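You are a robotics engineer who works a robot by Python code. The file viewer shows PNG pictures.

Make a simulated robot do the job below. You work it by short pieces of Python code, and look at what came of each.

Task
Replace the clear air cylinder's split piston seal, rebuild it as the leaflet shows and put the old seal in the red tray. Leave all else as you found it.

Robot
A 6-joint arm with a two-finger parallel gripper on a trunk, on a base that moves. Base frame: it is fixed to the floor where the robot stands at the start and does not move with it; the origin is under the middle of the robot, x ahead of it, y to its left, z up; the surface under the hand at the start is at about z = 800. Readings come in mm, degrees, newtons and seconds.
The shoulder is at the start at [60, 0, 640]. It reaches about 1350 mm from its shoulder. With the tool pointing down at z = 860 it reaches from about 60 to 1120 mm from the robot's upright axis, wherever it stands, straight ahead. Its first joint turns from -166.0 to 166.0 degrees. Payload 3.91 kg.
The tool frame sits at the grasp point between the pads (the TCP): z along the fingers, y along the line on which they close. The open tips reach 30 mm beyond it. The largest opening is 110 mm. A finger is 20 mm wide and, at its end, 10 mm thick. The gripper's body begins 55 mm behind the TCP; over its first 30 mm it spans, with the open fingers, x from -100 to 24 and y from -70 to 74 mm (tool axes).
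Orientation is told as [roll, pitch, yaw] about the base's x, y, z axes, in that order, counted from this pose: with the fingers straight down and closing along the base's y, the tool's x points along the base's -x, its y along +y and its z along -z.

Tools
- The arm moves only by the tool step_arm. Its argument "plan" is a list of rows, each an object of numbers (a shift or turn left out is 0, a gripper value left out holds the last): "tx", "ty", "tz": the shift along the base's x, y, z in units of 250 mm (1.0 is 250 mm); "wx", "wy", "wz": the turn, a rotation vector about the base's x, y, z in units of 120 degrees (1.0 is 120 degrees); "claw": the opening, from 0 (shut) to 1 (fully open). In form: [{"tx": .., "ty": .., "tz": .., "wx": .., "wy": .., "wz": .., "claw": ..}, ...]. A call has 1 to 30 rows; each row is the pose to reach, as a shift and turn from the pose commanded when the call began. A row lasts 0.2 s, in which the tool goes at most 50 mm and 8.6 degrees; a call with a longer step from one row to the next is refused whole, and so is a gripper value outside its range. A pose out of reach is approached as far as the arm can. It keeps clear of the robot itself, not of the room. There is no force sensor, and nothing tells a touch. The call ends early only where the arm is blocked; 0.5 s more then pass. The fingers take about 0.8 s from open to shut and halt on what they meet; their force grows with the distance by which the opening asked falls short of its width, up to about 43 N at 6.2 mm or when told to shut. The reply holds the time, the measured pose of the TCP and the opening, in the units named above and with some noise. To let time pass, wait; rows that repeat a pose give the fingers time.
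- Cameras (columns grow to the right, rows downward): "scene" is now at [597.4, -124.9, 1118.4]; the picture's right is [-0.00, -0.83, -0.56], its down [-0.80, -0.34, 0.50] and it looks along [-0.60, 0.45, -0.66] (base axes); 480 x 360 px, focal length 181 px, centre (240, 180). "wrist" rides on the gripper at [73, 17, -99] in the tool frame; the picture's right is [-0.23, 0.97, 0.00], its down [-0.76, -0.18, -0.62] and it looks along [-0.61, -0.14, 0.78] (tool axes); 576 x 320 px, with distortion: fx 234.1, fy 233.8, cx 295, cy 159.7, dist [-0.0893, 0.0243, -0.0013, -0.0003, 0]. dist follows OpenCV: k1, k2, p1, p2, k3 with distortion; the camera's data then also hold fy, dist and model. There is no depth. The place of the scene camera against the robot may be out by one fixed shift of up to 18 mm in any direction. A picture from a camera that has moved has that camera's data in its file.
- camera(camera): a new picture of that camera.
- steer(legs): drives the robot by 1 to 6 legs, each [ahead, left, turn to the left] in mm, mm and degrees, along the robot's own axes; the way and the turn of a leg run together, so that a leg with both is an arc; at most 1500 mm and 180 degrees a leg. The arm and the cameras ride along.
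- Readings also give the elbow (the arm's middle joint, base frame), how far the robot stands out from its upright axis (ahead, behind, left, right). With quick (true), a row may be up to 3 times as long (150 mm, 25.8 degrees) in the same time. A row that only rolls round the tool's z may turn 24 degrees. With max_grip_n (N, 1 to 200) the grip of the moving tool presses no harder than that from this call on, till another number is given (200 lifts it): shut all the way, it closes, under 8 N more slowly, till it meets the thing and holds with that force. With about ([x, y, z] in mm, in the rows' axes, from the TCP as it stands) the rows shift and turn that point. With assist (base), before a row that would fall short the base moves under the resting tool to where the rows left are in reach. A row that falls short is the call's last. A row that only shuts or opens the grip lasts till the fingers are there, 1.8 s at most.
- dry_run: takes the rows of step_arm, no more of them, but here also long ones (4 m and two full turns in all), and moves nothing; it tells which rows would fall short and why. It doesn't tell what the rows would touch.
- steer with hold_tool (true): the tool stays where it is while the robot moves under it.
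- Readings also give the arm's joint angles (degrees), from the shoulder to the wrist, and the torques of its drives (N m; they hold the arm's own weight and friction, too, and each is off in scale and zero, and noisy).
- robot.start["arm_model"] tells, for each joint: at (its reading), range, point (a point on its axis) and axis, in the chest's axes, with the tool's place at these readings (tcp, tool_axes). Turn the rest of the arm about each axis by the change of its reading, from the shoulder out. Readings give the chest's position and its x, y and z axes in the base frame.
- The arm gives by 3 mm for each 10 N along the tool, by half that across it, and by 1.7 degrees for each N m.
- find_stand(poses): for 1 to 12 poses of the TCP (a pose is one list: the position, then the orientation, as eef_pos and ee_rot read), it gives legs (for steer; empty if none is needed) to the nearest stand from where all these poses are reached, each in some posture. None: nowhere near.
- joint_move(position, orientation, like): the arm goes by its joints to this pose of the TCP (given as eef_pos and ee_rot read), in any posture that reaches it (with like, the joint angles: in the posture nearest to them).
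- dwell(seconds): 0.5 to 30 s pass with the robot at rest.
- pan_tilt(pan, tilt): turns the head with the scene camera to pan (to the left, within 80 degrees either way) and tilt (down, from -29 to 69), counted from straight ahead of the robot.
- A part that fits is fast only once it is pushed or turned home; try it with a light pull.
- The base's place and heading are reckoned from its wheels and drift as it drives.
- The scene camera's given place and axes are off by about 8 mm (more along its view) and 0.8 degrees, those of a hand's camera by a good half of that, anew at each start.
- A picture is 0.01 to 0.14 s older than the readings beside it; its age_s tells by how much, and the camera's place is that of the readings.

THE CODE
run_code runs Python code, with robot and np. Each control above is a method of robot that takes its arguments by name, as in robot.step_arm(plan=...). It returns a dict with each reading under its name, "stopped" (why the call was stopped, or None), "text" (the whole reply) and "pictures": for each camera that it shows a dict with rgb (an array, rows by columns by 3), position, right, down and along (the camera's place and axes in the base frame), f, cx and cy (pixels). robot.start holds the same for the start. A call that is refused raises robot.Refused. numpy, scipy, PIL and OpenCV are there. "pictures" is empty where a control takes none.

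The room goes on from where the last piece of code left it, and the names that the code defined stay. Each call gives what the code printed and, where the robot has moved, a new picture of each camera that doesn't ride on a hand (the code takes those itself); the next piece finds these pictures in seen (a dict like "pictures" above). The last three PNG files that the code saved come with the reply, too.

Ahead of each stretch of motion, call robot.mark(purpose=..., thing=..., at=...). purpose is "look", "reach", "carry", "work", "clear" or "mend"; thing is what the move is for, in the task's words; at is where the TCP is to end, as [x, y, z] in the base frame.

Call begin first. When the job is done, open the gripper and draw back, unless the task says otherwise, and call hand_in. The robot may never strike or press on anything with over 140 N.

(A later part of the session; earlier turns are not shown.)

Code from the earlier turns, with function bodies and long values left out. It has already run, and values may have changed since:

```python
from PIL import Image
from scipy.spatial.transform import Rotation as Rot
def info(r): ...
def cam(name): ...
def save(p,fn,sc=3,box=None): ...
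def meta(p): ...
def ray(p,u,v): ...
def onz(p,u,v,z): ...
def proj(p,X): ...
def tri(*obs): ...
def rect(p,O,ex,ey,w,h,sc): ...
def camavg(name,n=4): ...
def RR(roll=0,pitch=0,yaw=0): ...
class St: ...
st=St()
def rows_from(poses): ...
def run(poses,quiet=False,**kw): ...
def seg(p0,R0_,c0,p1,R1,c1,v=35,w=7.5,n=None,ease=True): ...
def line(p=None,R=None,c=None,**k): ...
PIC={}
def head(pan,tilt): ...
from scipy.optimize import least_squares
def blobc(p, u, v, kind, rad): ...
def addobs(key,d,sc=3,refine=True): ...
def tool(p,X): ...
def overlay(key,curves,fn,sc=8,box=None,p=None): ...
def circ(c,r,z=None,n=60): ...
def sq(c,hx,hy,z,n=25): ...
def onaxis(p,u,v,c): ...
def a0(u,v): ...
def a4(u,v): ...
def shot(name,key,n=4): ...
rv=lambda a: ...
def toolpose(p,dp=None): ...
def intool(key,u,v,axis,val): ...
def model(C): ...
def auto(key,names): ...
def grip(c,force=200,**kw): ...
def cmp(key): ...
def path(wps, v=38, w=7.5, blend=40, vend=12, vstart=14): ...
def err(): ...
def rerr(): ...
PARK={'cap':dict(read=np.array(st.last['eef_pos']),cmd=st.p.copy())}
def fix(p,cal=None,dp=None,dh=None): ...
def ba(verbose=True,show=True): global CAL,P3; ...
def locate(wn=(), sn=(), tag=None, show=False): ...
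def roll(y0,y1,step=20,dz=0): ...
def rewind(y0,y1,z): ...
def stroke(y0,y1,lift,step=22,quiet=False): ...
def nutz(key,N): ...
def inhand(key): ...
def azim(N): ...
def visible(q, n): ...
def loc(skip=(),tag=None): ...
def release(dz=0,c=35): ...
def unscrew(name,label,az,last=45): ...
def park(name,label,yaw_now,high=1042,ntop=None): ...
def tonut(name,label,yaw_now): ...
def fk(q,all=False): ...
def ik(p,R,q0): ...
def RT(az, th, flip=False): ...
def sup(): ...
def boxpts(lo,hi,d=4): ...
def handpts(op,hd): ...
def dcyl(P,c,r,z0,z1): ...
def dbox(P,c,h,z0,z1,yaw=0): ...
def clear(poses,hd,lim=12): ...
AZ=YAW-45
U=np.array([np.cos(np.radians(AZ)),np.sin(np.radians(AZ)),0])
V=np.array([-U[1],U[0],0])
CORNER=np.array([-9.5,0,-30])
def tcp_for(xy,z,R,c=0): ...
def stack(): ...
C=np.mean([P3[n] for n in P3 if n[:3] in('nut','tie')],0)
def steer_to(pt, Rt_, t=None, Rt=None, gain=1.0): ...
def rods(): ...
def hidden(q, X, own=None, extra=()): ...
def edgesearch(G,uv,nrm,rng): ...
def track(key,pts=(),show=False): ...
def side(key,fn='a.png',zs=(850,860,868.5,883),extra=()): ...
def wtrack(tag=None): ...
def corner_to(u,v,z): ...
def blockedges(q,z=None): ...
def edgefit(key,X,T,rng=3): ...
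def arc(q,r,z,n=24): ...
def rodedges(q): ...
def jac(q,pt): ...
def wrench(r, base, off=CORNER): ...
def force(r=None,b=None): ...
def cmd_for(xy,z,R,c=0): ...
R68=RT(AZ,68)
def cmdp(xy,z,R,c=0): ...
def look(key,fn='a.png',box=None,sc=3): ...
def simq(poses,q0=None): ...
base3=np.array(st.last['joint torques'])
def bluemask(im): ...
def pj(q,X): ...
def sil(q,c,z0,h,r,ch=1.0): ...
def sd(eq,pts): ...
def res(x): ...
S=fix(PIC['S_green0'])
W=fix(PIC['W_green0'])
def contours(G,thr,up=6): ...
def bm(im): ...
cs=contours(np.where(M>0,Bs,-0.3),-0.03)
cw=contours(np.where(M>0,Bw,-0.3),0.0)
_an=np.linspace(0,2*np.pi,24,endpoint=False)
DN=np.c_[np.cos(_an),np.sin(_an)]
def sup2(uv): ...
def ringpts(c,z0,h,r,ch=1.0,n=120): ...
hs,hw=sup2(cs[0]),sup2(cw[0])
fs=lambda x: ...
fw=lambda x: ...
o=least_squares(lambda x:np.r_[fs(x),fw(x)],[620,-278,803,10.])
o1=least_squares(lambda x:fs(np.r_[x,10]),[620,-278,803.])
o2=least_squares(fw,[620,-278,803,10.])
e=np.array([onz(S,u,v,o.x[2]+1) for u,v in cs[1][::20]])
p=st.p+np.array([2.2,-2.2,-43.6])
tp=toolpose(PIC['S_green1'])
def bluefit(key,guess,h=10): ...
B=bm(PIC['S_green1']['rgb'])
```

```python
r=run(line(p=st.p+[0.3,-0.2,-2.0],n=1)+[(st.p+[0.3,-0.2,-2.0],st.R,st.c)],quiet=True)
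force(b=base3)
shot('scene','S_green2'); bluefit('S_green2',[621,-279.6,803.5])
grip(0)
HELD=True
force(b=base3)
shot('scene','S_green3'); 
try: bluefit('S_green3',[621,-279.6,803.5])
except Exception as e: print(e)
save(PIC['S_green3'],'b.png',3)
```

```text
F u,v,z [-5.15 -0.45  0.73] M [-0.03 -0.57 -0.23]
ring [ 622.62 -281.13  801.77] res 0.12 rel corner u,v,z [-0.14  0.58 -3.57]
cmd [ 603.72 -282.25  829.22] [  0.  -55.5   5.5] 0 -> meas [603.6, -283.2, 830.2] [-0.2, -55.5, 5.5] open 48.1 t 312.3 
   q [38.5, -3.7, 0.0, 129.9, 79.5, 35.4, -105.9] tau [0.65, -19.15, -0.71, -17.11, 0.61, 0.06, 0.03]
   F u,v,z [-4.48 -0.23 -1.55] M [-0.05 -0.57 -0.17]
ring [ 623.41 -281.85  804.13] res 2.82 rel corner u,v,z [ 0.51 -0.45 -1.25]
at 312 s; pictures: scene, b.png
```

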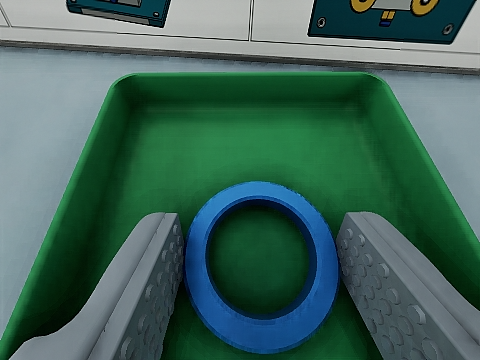

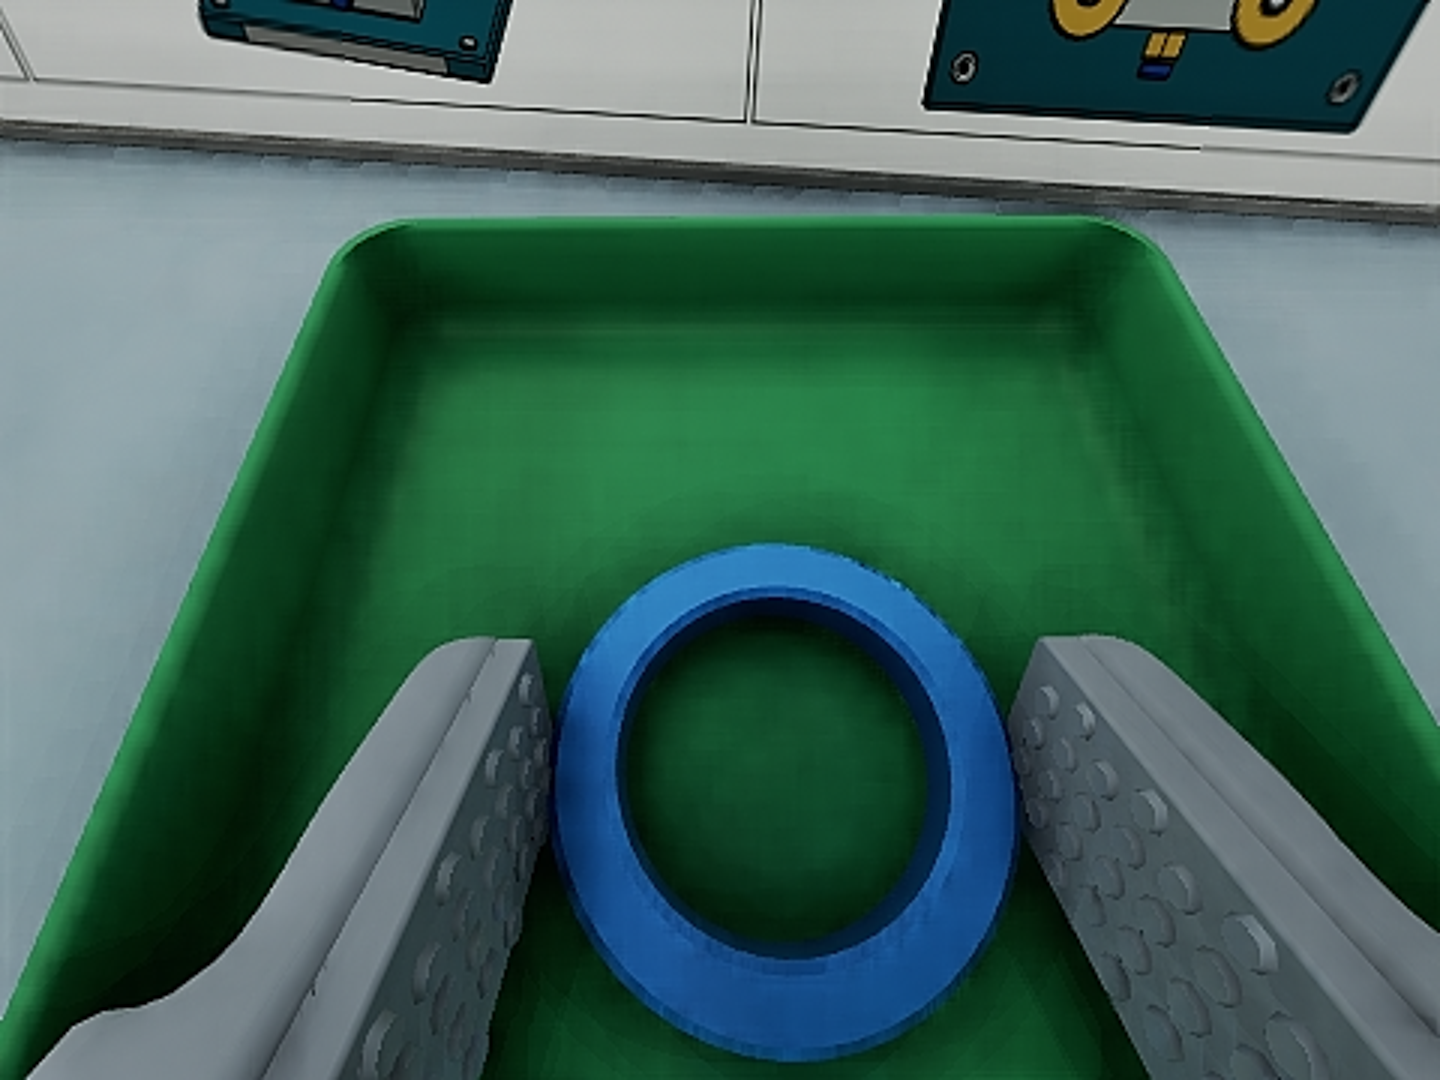

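```python
R57=RT(AZ,57)
pA=cmd_for(C,1010,R57)
wps=[(st.p+[0,0,70],st.R,0),
     (np.array([560,-215,1050.]),RT(-3,55.5),0),
     (pA+[15,-45,22],RT(AZ+8,56.5),0),
     (pA,R57,0)]
ps=path(wps,v=38,w=6.5,blend=50)
Q=simq(ps)
print(pA,len(ps)); print(np.round(Q,0)); print(np.abs(np.diff(Q,axis=0)).max(0))
print(clear([(p,R,48) for p,R,c in ps],(0,28),40))
for hd in((0,28),(60,20)):
  for z in (960,940,920,900,885,876,872):
    for th in (57,60):
        R_=RT(AZ,th); print(hd,z,th,clear([(tcp_for(C,z,R_),R_,48)],hd,8))
```

```text
[ 451.55   56.58 1032.01] 18
[[  39.   -4.    0.  129.   78.   36. -104.]
 [  39.   -5.    0.  128.   74.   36. -100.]
 [  38.   -7.    0.  126.   70.   37.  -94.]
 [  38.   -9.    0.  125.   65.   37.  -87.]
 [  36.  -12.    0.  124.   60.   36.  -78.]
 [  35.  -15.    0.  122.   54.   36.  -70.]
 [  33.  -18.    0.  121.   48.   36.  -61.]
 [  30.  -21.    0.  121.   40.   34.  -51.]
 [  25.  -24.    0.  123.   27.   30.  -33.]
 [  18.  -27.    0.  124.    7.   27.   -9.]
 [  10.  -29.    0.  126.  -16.   29.   19.]
 [   0.  -31.    0.  126.  -34.   36.   42.]
 [  -9.  -31.    0.  127.  -46.   45.   59.]
 [ -18.  -31.    0.  126.  -52.   54.   70.]
 [ -24.  -30.    0.  126.  -55.   62.   78.]
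 [ -28.  -29.    0.  127.  -57.   67.   84.]
 [ -31.  -28.    0.  127.  -58.   71.   88.]
 [ -33.  -27.    0.  127.  -58.   73.   90.]]
[ 9.63  3.3   0.    1.81 22.77  9.38 27.44]
{('finger', 'table'): 16.6, ('cam', 'table'): 20.6, ('finger', 'rod'): 20.9}
(0, 28) 960 57 {}
(0, 28) 960 60 {}
(0, 28) 940 57 {}
(0, 28) 940 60 {}
(0, 28) 920 57 {}
(0, 28) 920 60 {}
(0, 28) 900 57 {}
(0, 28) 900 60 {}
(0, 28) 885 57 {('body', 'tieNL'): 2.7, ('head', 'tieNL'): 7.0, ('head', 'rod'): 1.2}
(0, 28) 885 60 {('body', 'tieNL'): 5.0, ('head', 'tieNL'): 6.8, ('head', 'rod'): 4.3}
(0, 28) 876 57 {('body', 'tieNL'): -1.4, ('head', 'tieNL'): 0.3, ('head', 'rod'): -1.4}
(0, 28) 876 60 {('body', 'tieNL'): 0.4, ('head', 'tieNL'): 0.2, ('head', 'rod'): 4.3}
(0, 28) 872 57 {('body', 'tieNL'): -2.8, ('head', 'tieNL'): -3.1, ('head', 'rod'): -1.4}
(0, 28) 872 60 {('body', 'tieNL'): -0.9, ('head', 'tieNL'): -2.0, ('head', 'rod'): 4.3}
(60, 20) 960 57 {}
(60, 20) 960 60 {}
(60, 20) 940 57 {}
(60, 20) 940 60 {}
(60, 20) 920 57 {}
(60, 20) 920 60 {}
(60, 20) 900 57 {}
(60, 20) 900 60 {}
(60, 20) 885 57 {('body', 'tieNL'): 2.7}
(60, 20) 885 60 {('body', 'tieNL'): 5.0}
(60, 20) 876 57 {('body', 'tieNL'): -1.4}
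(60, 20) 876 60 {('body', 'tieNL'): 0.4}
(60, 20) 872 57 {('body', 'tieNL'): -2.8}
(60, 20) 872 60 {('body', 'tieNL'): -0.9}
at 312 s; pictures: none, as the robot has not moved
```

```python
wps=[(st.p+[0,0,70],st.R,0),
     (np.array([560,-215,1055.]),RT(-3,55.5),0),
     (pA+[15,-45,24],RT(AZ+8,56.5),0),
     (pA,R57,0)]
ps=path(wps,v=38,w=4.2,blend=50)
Q=simq(ps); print(len(ps),np.abs(np.diff(Q,axis=0)).max(0))
robot.mark(purpose='carry',thing='new seal',at=cmd_for(C,872.5,RT(AZ,60)).round(1).tolist())
r=run(ps)
base=np.array(st.last['joint torques'])
wtrack('T_n0')
shot('scene','S_n0'); save(PIC['S_n0'],'b.png',3)
look('W_n0')
```

```text
20 [ 8.26  3.03  0.    1.79 18.7   8.71 22.67]
cmd [ 451.55   56.58 1032.01] [ -0.   -57.   -42.68] 0 -> meas [449.2, 57.6, 1033.4] [0.2, -57.2, -42.6] open 48.1 t 316.7 
   q [-33.8, -27.6, 0.0, 126.8, -58.4, 73.4, 90.5] tau [-0.1, 2.53, -1.47, -21.3, -0.97, -0.23, 0.01]
true [ 448.08   58.84 1033.4 ] [  0.21 -57.19 -42.62] dp [-1.12  1.24  0.  ] n 20 med 0.28 | corner u,v,z [  -1.6     1.25 1009.16]
at 317 s; pictures: scene, b.png, a.png
```

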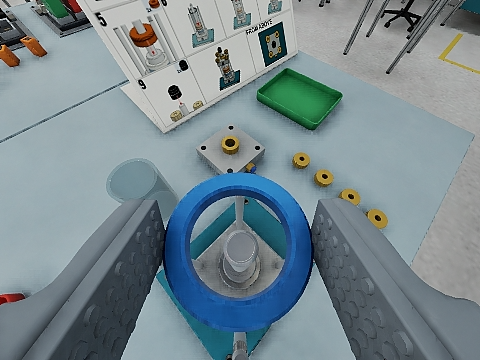

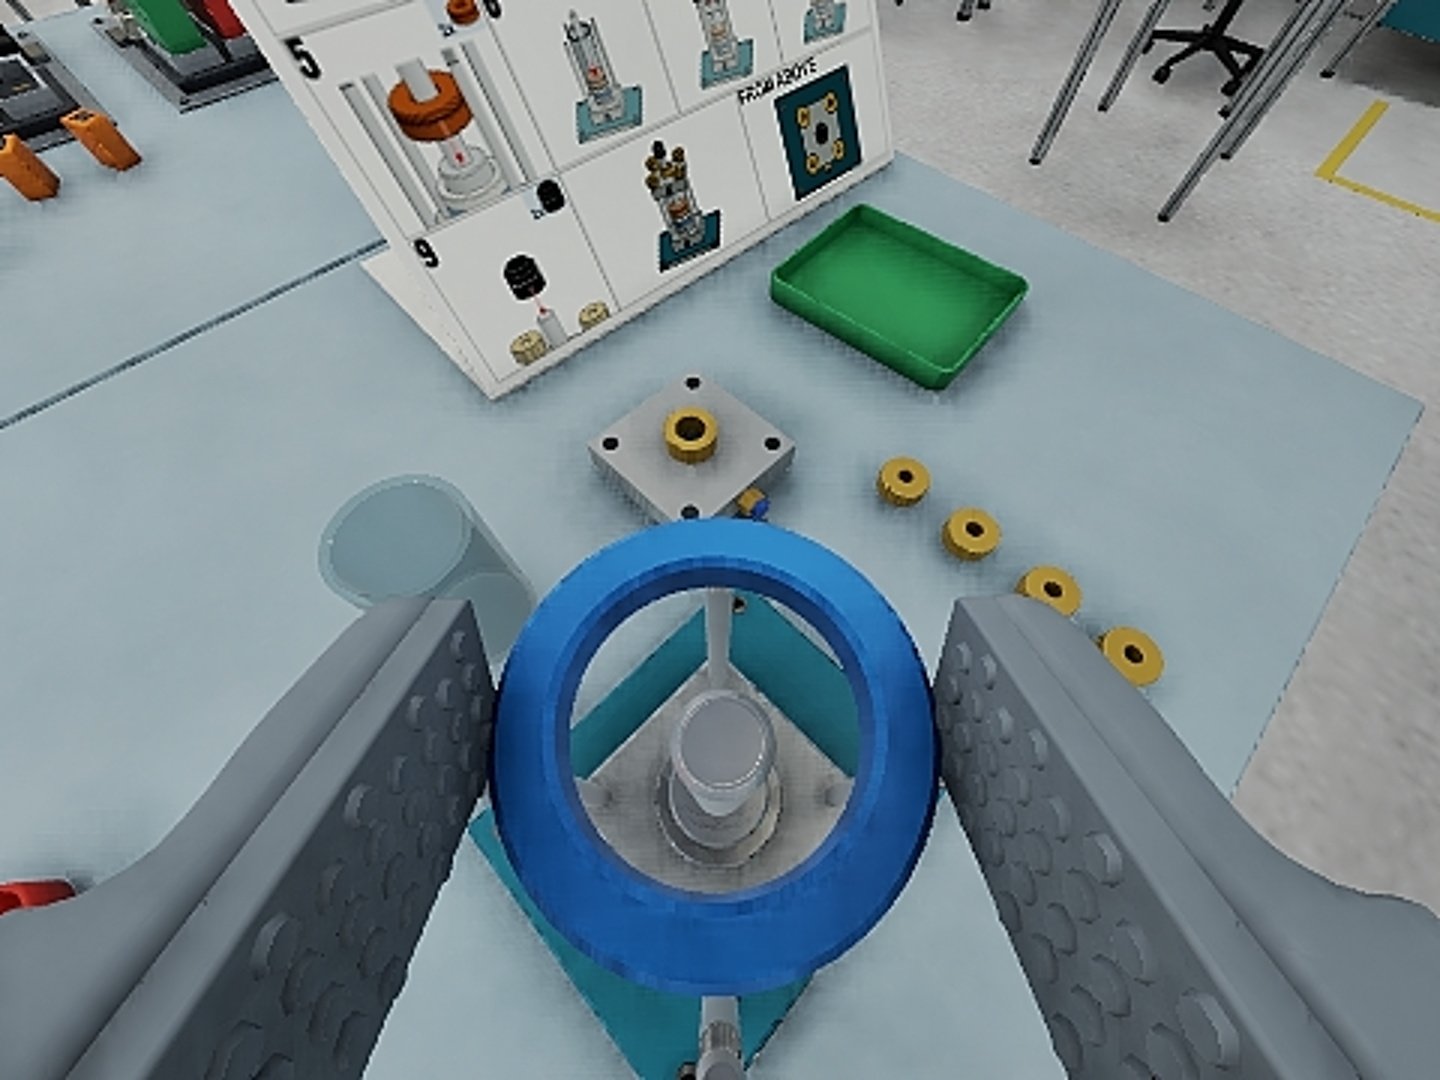

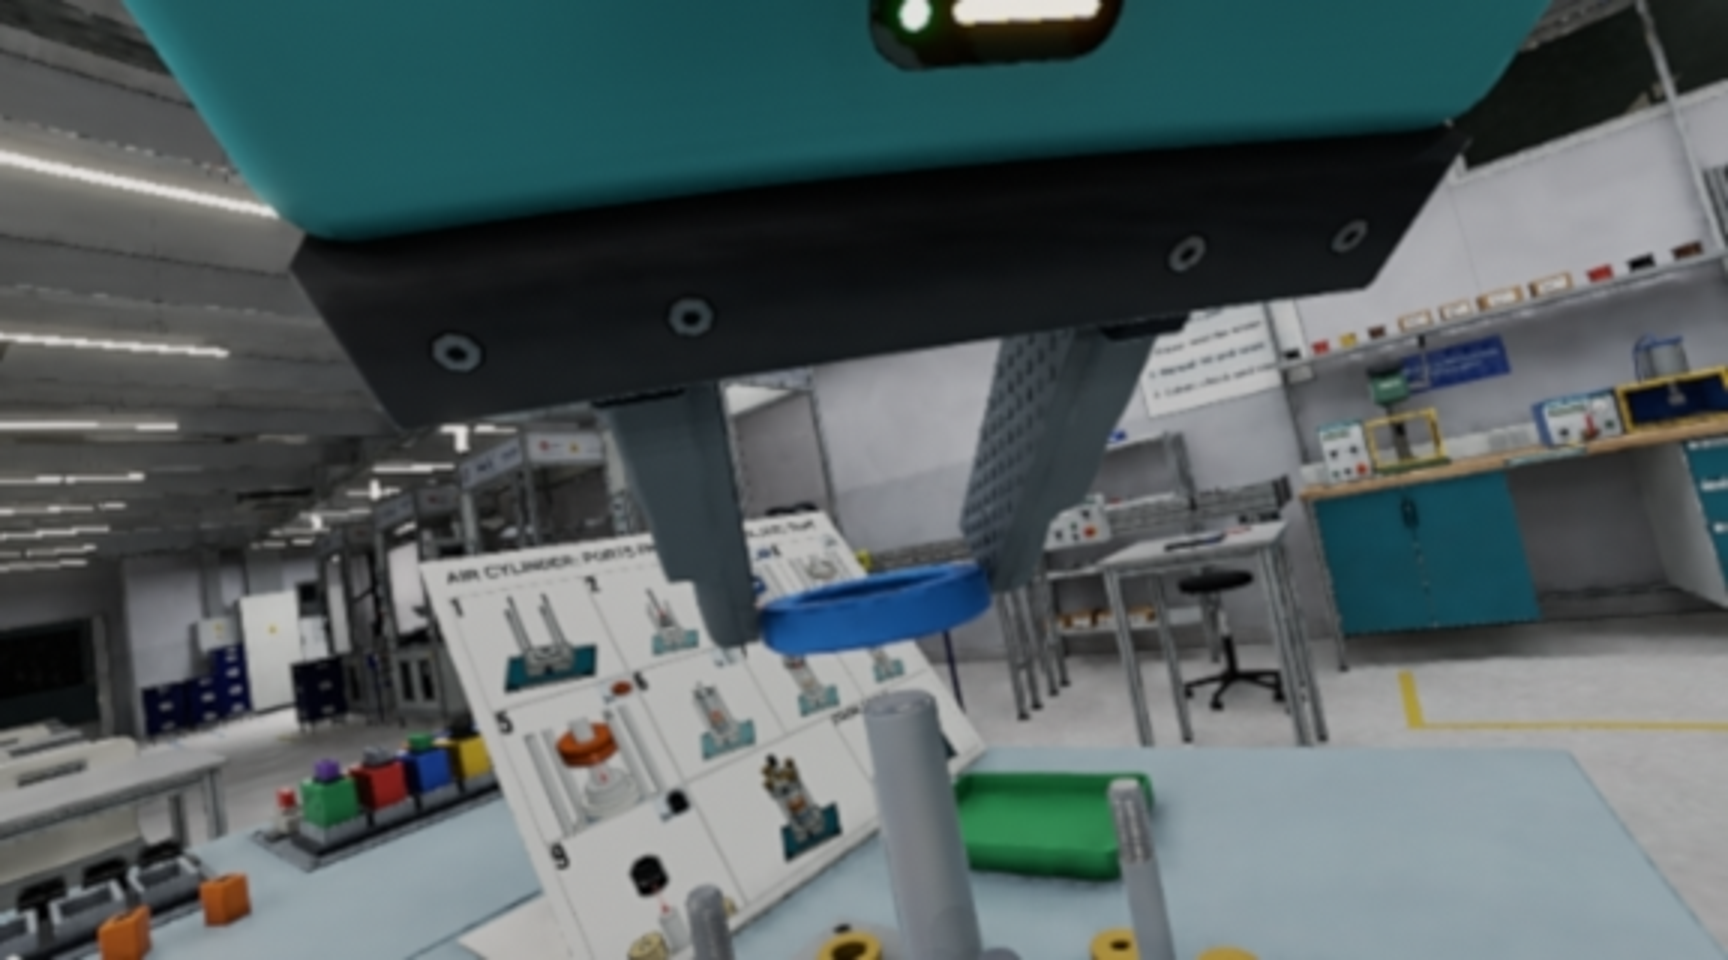

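```python
print(st.last['text'])
for k in('S_red2','S_green0','S_green3','S_n0'): print(k,PIC[k]['head'])
def ringin(key,mask,thr,h=10,r=24,box=(235,100,335,145),x0=(0,0,-3.5,0),fixu=True):
    W=fix(PIC[key]); G=mask(W['rgb']); M=np.zeros_like(G); M[box[1]:box[3],box[0]:box[2]]=1
    c=contours(np.where(M>0,G,-1),thr); hw=sup2(c[0])
    t,Rt=toolpose(PIC[key]); cor=t+Rt.apply(CORNER)
    u=Rt.apply([0,0,-1.]); u[2]=0; u/=np.linalg.norm(u); v=np.cross([0,0,1],u)
    def f(x):
        P=ringpts((0,0),-h/2,h,r); P=Rot.from_rotvec(-np.radians(x[3])*v).apply(P)
        return np.r_[sup2(proj(W,P+cor+x[0]*u+x[1]*v+[0,0,x[2]+h/2]))-hw,(x[0]-x0[0])*(1.0 if fixu else 0.01)]
    o=least_squares(f,np.array(x0,float)+1e-3,loss='soft_l1',f_scale=0.5); print('ring rel corner u,v,zbottom,tilt(far up)',o.x.round(2),'res',np.abs(o.fun).mean().round(2)); return o.x
ringin('W_n0',bm,0.14)
```

```text
clock: 316.7
eef_pos: [449.2, 57.6, 1033.4]
ee_rot: [0.2, -57.2, -42.6]
opening: 48.1
joint angles: [-33.8, -27.6, 0.0, 126.8, -58.4, 73.4, 90.5]
joint torques: [-0.1, 2.53, -1.47, -21.3, -0.97, -0.23, 0.01]
elbow: [-136.4, -131.4, 1184.9]
joints allow a turn about the tool's z of: [80.0, -260.0]
robot x, y, heading: [-1.0, 1.1, 0.1]
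stands out: [494.0, 305.0, 305.0, 305.0]
chest position: [61.4, 0.1, 640.1]
chest axes: [[1.0, 0.0, -0.0009], [0.0, 1.0, 0.0002], [0.0009, -0.0002, 1.0]]
head pan, tilt: [0.0, 28.1]
S_red2 (0.0, 28.1)
S_green0 (0.0, 28.1)
S_green3 (0.0, 28.1)
S_n0 (0.0, 28.1)
ring rel corner u,v,zbottom,tilt(far up) [ 4.16 -1.17 -3.69 -2.43] res 0.81
at 317 s; pictures: none, as the robot has not moved
```

```python
for k in('S_red2','S_green0','S_green3','S_n0'):
    q=PIC[k]; t=np.array(q['eef']); Rt=RR(*q['rot'])
    print(k, Rt.inv().apply(np.array(q['position'])-t).round(1), Rt.inv().apply(q['along']).round(3), Rt.inv().apply(q['right']).round(3), q['f'],q['cx'],q['cy'])
shot('scene','S_n0b'); save(PIC['S_n0b'],'b.png',2)
save(PIC['S_green3'],'c.png',2)
print(PIC['S_n0b'].keys())
```

```text
S_red2 [51.1 -1.3 14.2] [-0.47  0.   -0.88] [ 0. -1. -0.] 181.1 240.0 180.0
S_green0 [52.2 -0.1 13.3] [-0.47  0.   -0.88] [ 0. -1. -0.] 181.1 240.0 180.0
S_green3 [51.1  1.2 14.3] [-0.47 -0.   -0.88] [ 0. -1.  0.] 181.1 240.0 180.0
S_n0 [51.   0.2 14.1] [-0.47 -0.   -0.88] [-0. -1.  0.] 181.1 240.0 180.0
dict_keys(['position', 'right', 'down', 'along', 'f', 'cx', 'cy', 'age_s', 'rgb', 'eef', 'rot', 'open', 'cam', 'cmd', 'head', 'aid', 'key'])
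at 317 s; pictures: b.png, c.png
```

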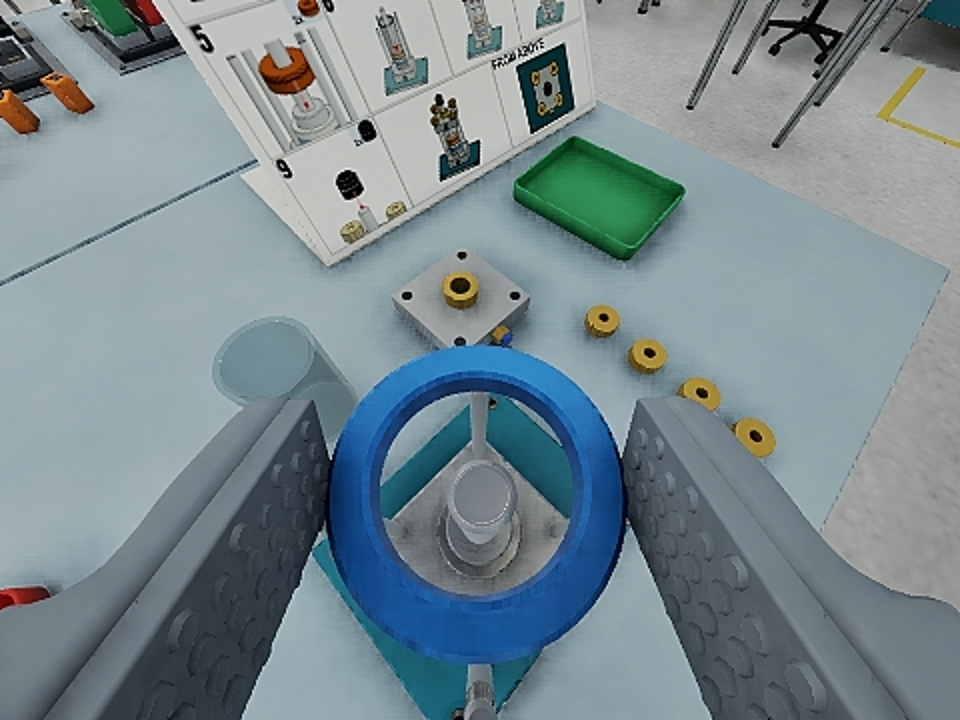

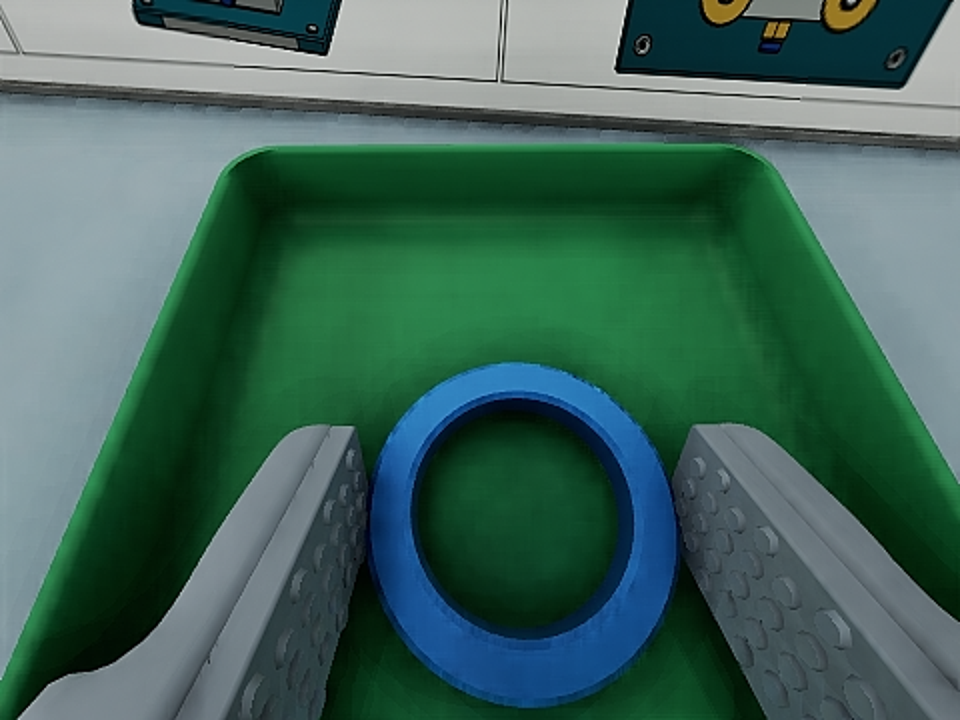

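```python
S=fix(PIC['S_n0']); tp=toolpose(PIC['S_n0'])
for s in(1,-1): print(proj(S,tp[0]+tp[1].apply(CORNER+[0,s*24,0])), proj(S,tp[0]+tp[1].apply([9.5,s*24,-30])))
print(proj(S,np.r_[C,992]))
t,Rt=tp; cor=t+Rt.apply(CORNER)
W=fix(PIC['W_n0'])
ring=[circ(cor[:2],24,cor[2]-3.5+1),circ(cor[:2],24,cor[2]+6.5-1),circ(cor[:2],17,cor[2]+5.5),circ(C,8,992)]
overlay('W_n0',ring,'a.png',8,(220,70,360,150))
overlay('S_n0',ring,'b.png',4,(140,150,340,350))
```

```text
[[168.66 239.8 ]] [[156.6  194.24]]
[[306.16 239.18]] [[317.81 193.96]]
Traceback (most recent call last):
  File "code98", line 3, in <module>
    print(proj(S,np.r_[C,992]))
          ~~~~^^^^^^^^^^^^^^^^
  File "code5", line 12, in proj
    X=np.atleast_2d(np.array(X,float))-p['position']
      ~~~~~~~~~~~~~~~~~~~~~~~~~~~~~~~~^~~~~~~~~~~~~~
ValueError: operands could not be broadcast together with shapes (1,4) (3,)
at 317 s; pictures: none, as the robot has not moved
```

```python
print(C); C2=np.array(C[:2])
print(proj(S,np.r_[C2,992]))
t,Rt=tp; cor=t+Rt.apply(CORNER)
ring=[circ(cor,24,cor[2]-3.5+1),circ(cor,24,cor[2]+6.5-1),circ(cor,17,cor[2]+5.5),circ(C,8,992)]
overlay('W_n0',ring,'a.png',8,(220,70,360,150))
overlay('S_n0',ring,'b.png',4,(140,150,340,350))
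```

```text
[463.25  43.33 961.29]
[[240.73 242.66]]
at 317 s; pictures: a.png, b.png
```

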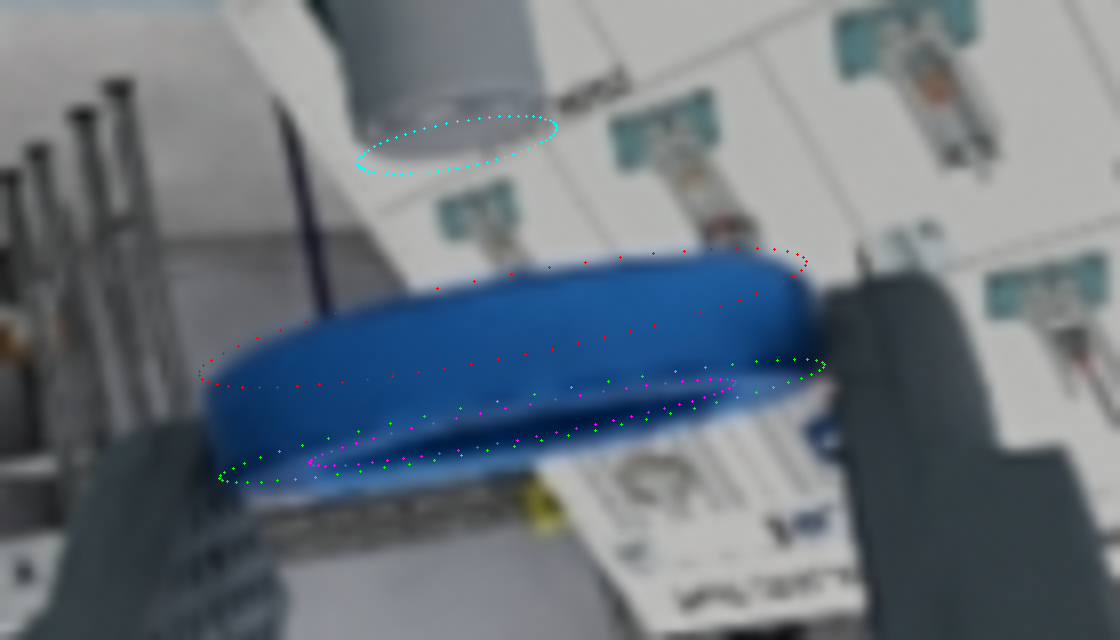

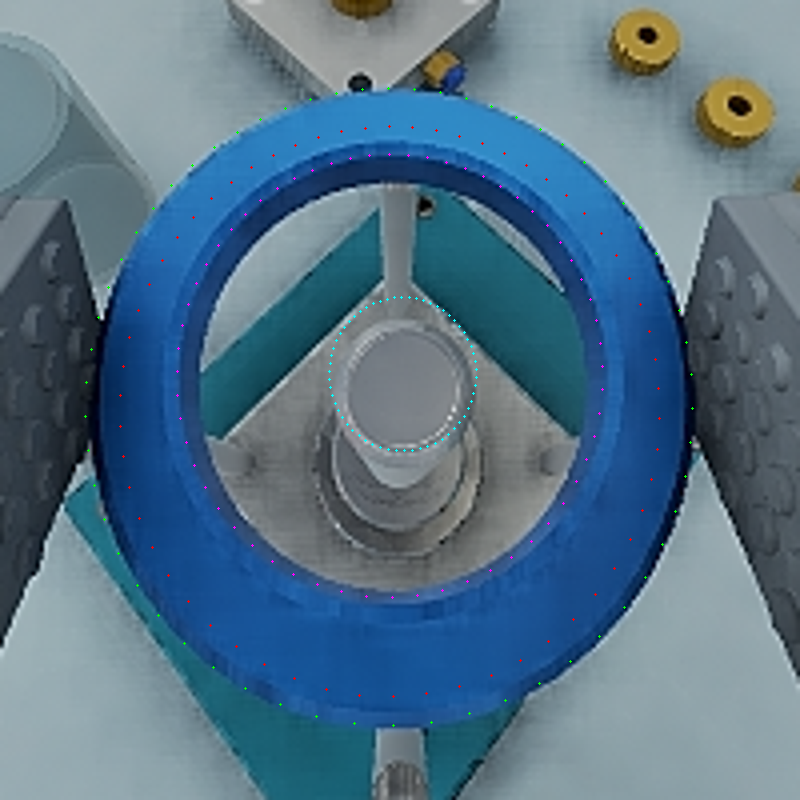

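```python
head(60,20)
R60=RT(AZ,60)
pB=cmd_for(C[:3]+(-1.0)*U,885.5,R60)
ps=path([(pB,R60,0)],v=24,vend=7)
print(len(ps),clear([(p,R,48) for p,R,c in ps],(60,20),8))
r=run(ps)
force(b=base)
wtrack('T_n1')
side('T_n1','a.png',zs=(849.6,878))
look('W_n1','b.png')
```

```text
8 {('finger', 'tieFL'): 6.7, ('body', 'tieNL'): 2.9}
cmd [449.9   58.1  906.43] [  0.   -60.   -42.68] 0 -> meas [447.5, 57.9, 906.6] [0.0, -60.3, -42.8] open 48.1 t 320.4 
   q [-34.9, -24.4, 0.0, 139.4, -66.4, 67.8, 107.0] tau [-0.41, 0.73, -1.43, -20.35, -0.84, 0.27, 0.23]
   F u,v,z [-3.37 -3.75  0.34] M [ 0.39 -0.39  0.19]
true [446.57  58.56 908.04] [  0.26 -60.32 -43.06] dp [-0.93  0.66  1.44] n 100 med 0.19 | corner u,v,z [ -1.22  -0.12 884.93]
Traceback (most recent call last):
  File "code100", line 9, in <module>
    side('T_n1','a.png',zs=(849.6,878))
    ~~~~^^^^^^^^^^^^^^^^^^^^^^^^^^^^^^^
  File "code56", line 46, in side
    p=fix(PIC[key]);overlay(key,[rodedges(p)[0],np.vstack([circ(C,24,z) for z in zs]),sq(C,42,42,834),np.vstack([circ(P3[n],3.5,n=12) for n in P3 if n[:4]=='hole' or n[:2]=='pk'])]+list(extra),fn,5,(130,0,450,220))
          ~~~^^^^^
KeyError: 'T_n1'
at 320 s; pictures: scene
```

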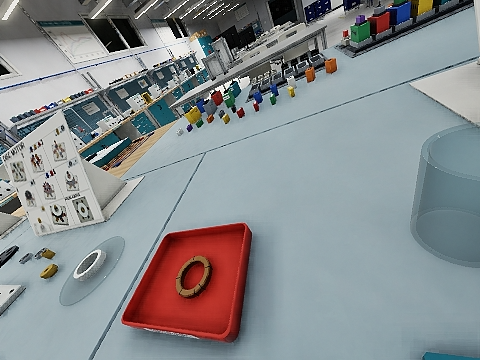

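```python
print(st.W)
def view(fn='a.png',zs=(),ring=None,box=(215,50,365,160),sc=9,key=None):
    key=key or st.W
    cur=[circ(C,16,878),circ(C,24,849.6)]+[circ(C,24,z) for z in zs]+(ring or [])
    overlay(key,cur,fn,sc,box); Image.open(fn).rotate(180).save(fn)
view()
look('W_n1','b.png',box=(215,50,365,160),sc=9)
```

```text
T_T_n1
at 320 s; pictures: a.png, b.png
```

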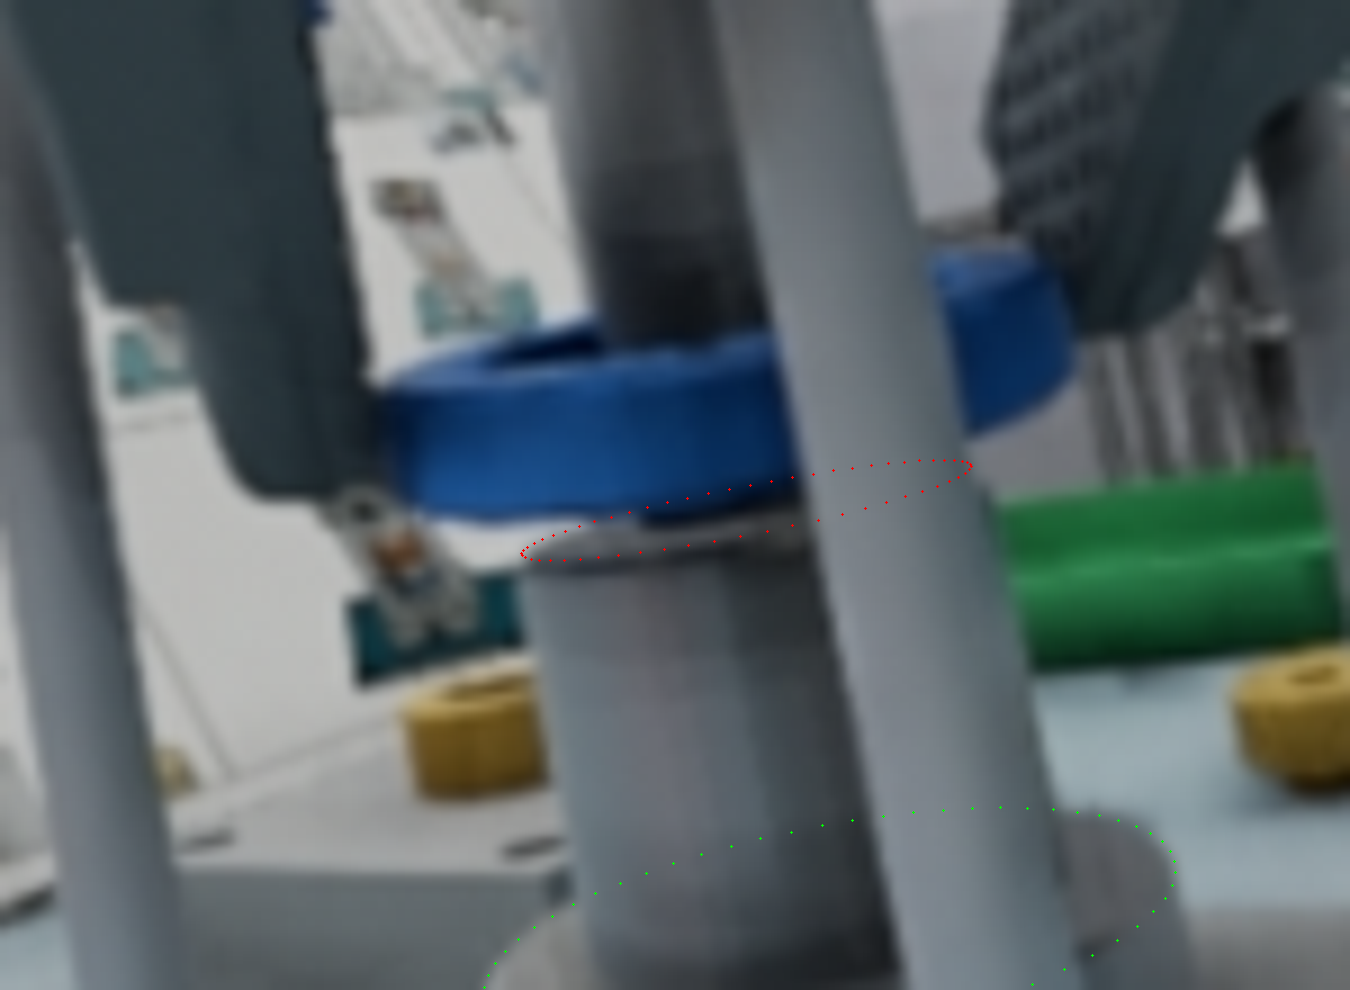

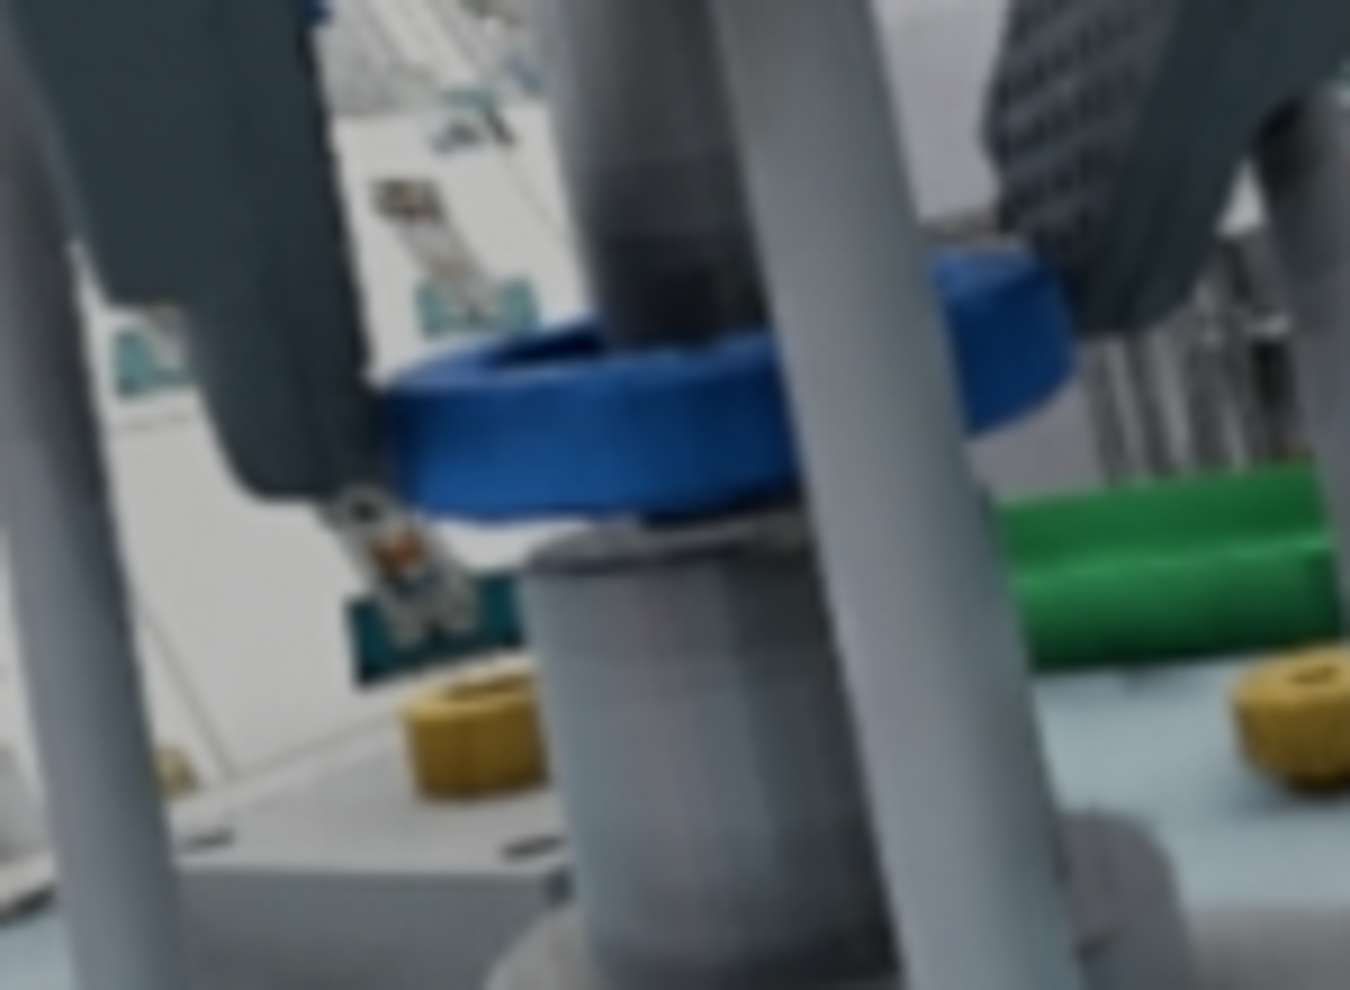

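```python
base=np.array(st.last['joint torques'])
r=run(line(p=st.p+np.array([0,0,-12.0])+0.2*U,v=4))
force(b=base)
wtrack('n2'); view()
```

```text
cmd [450.05  57.96 894.43] [  0.   -60.   -42.68] 0.0 -> meas [448.1, 58.0, 897.3] [0.0, -60.1, -42.8] open 48.1 t 321.5 
   q [-34.8, -24.0, 0.0, 140.2, -66.8, 67.2, 108.3] tau [1.68, -0.45, -1.59, -19.21, -0.93, 0.51, -0.01]
   F u,v,z [ 4.57 -4.31 -0.22] M [0.2  0.41 0.73]
true [446.79  58.78 897.66] [  0.22 -60.21 -43.05] dp [-1.31  0.78  0.36] n 101 med 0.17 | corner u,v,z [ -1.26   0.18 874.51]
at 322 s; pictures: scene, a.png
```

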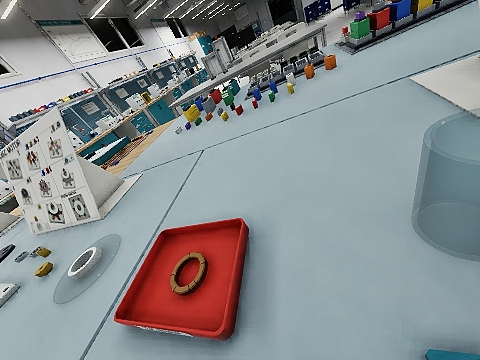

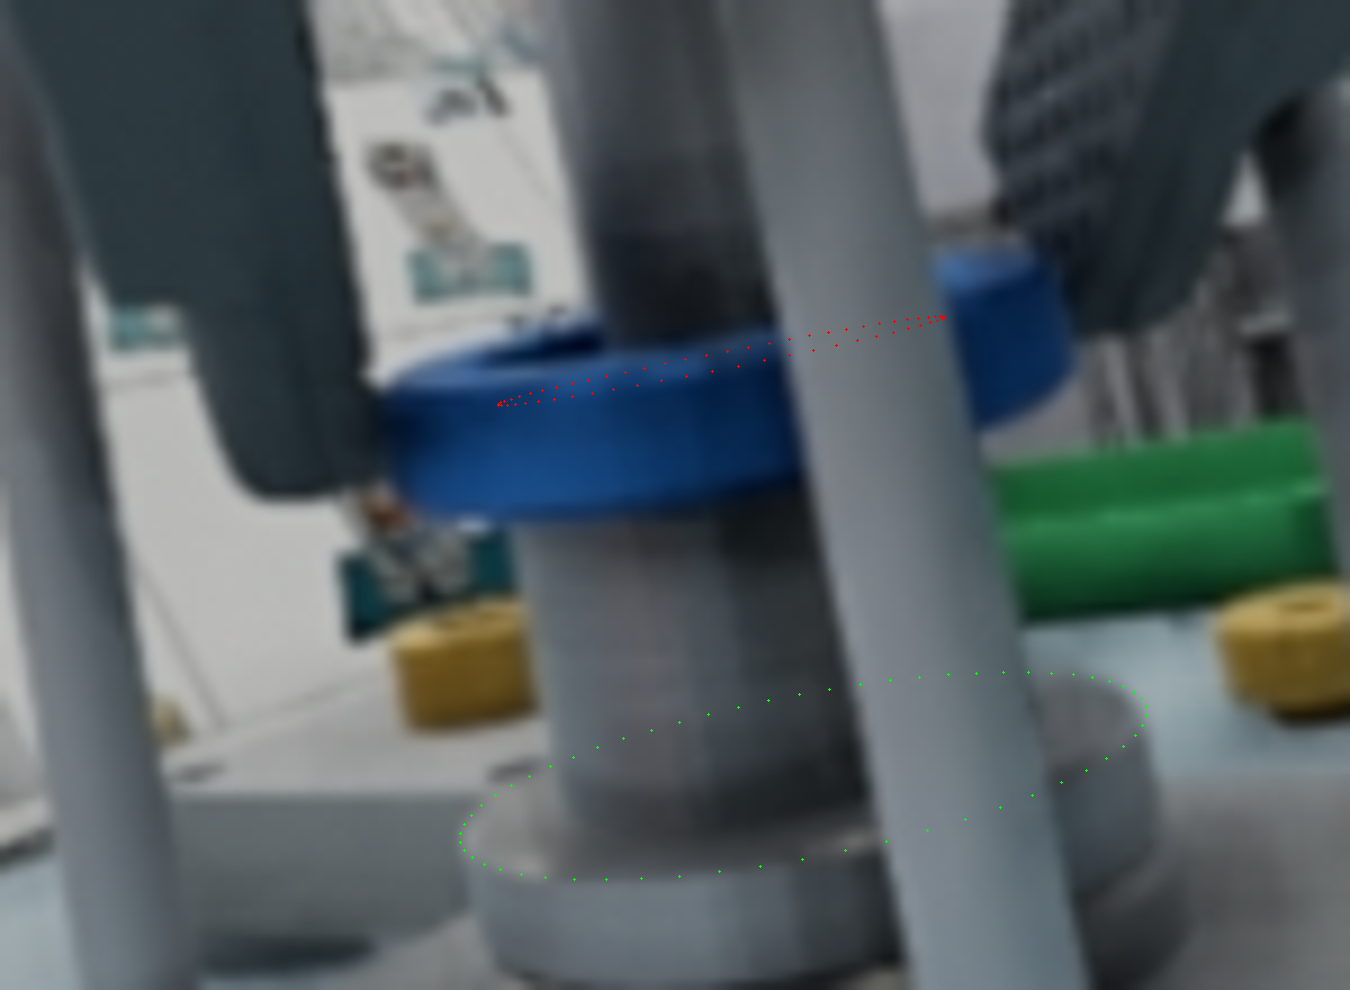

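```python
robot.mark(purpose='clear',thing='new seal',at=cmd_for(C,1005,R60).round(1).tolist())
release(0,54)
HELD=False
wtrack('n3'); view(zs=(859.6,),box=(215,20,365,150))
```

```text
true [447.58  58.36 897.28] [  0.24 -60.12 -43.07] dp [-0.82  1.06  0.18] n 96 med 0.15 | corner u,v,z [ -0.42   0.41 874.1 ]
at 322 s; pictures: scene, a.png
```

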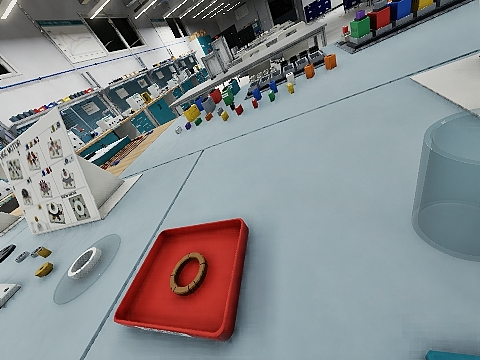

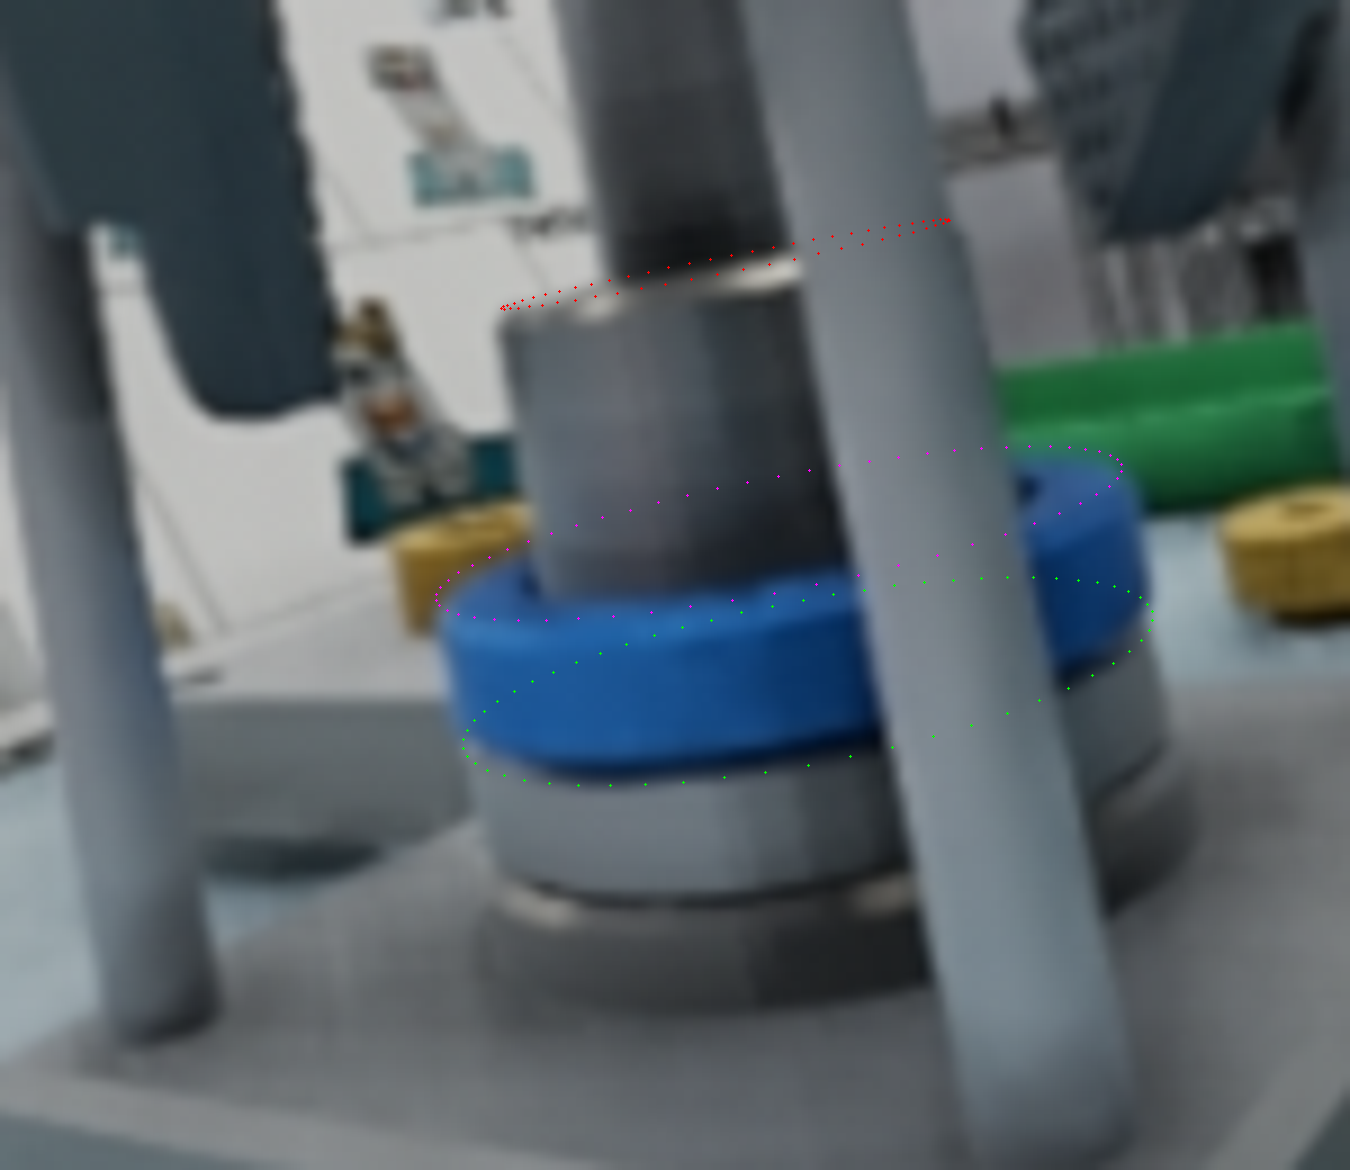

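```python
pW=PARK['white']['cmd']+np.array([0,0,26.])
wps=[(st.p-62*U+[0,0,8],R60,55),(pW+30*U-25*V+[0,0,22],RT(AZ,67),62),(pW,R68,62)]
ps=path(wps,v=[22,38,30],blend=25,vstart=8)
Q=simq(ps); print(len(ps),np.abs(np.diff(Q,axis=0)).max(0),Q[-1],Q[:,3].max())
print(clear(ps,(60,20),15))
robot.mark(purpose='reach',thing='white guide ring',at=PARK['white']['cmd'].round(1).tolist())
r=run(ps)
head(0,28)
base=np.array(st.last['joint torques'])
shot('scene','S_w0'); save(PIC['S_w0'],'b.png',3)
look('W_w0')
```

```text
Traceback (most recent call last):
  File "code104", line 3, in <module>
    ps=path(wps,v=[22,38,30],blend=25,vstart=8)
  File "code20", line 8, in path
    L=[max(np.linalg.norm(P[i+1]-P[i]),np.degrees(np.linalg.norm(RV[i]))*v/w,1e-3) for i in range(n)]; S=np.r_[0,np.cumsum(L)]
                                       ~~~~~~~~~~~~~~~~~~~~~~~~~~~~~~~~~^~
TypeError: can't multiply sequence by non-int of type 'numpy.float64'
at 322 s; pictures: none, as the robot has not moved
```

```python
pW=PARK['white']['cmd']+np.array([0,0,26.])
wps=[(st.p-70*U+[0,0,10],R60,55),(pW+40*U-40*V+[0,0,24],RT(AZ,67),62),(pW,R68,62)]
ps=path(wps,v=30,blend=25,vstart=8)
Q=simq(ps); print(len(ps),np.abs(np.diff(Q,axis=0)).max(0),Q[-1],Q[:,3].max())
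cl=clear(ps,(60,20),15); print(cl)
assert min(v for k,v in cl.items() if k[1]!='table')>0.5 and Q[:,3].max()<146.5
robot.mark(purpose='reach',thing='white guide ring',at=PARK['white']['cmd'].round(1).tolist())
r=run(ps)
head(0,28)
base=np.array(st.last['joint torques'])
shot('scene','S_w0'); save(PIC['S_w0'],'b.png',3)
look('W_w0')
```

```text
13 [5.3  2.73 0.   1.03 1.6  4.28 3.86] [-74.63  -6.04   0.   135.44 -55.72  95.14 136.37] 140.40640898410953
{('finger', 'tieNR'): 7.1, ('finger', 'tieFL'): 3.6, ('body', 'tieNL'): 5.0}
cmd [315.17 292.64 845.79] [  0.   -68.   -42.68] 62 -> meas [313.0, 292.4, 849.2] [-0.4, -67.8, -42.3] open 61.5 t 325.8 
   q [-75.0, -6.4, 0.0, 135.2, -55.5, 95.5, 136.1] tau [1.09, -15.73, -1.59, -16.92, -0.75, 0.51, 0.29]
at 328 s; pictures: scene, b.png, a.png
```

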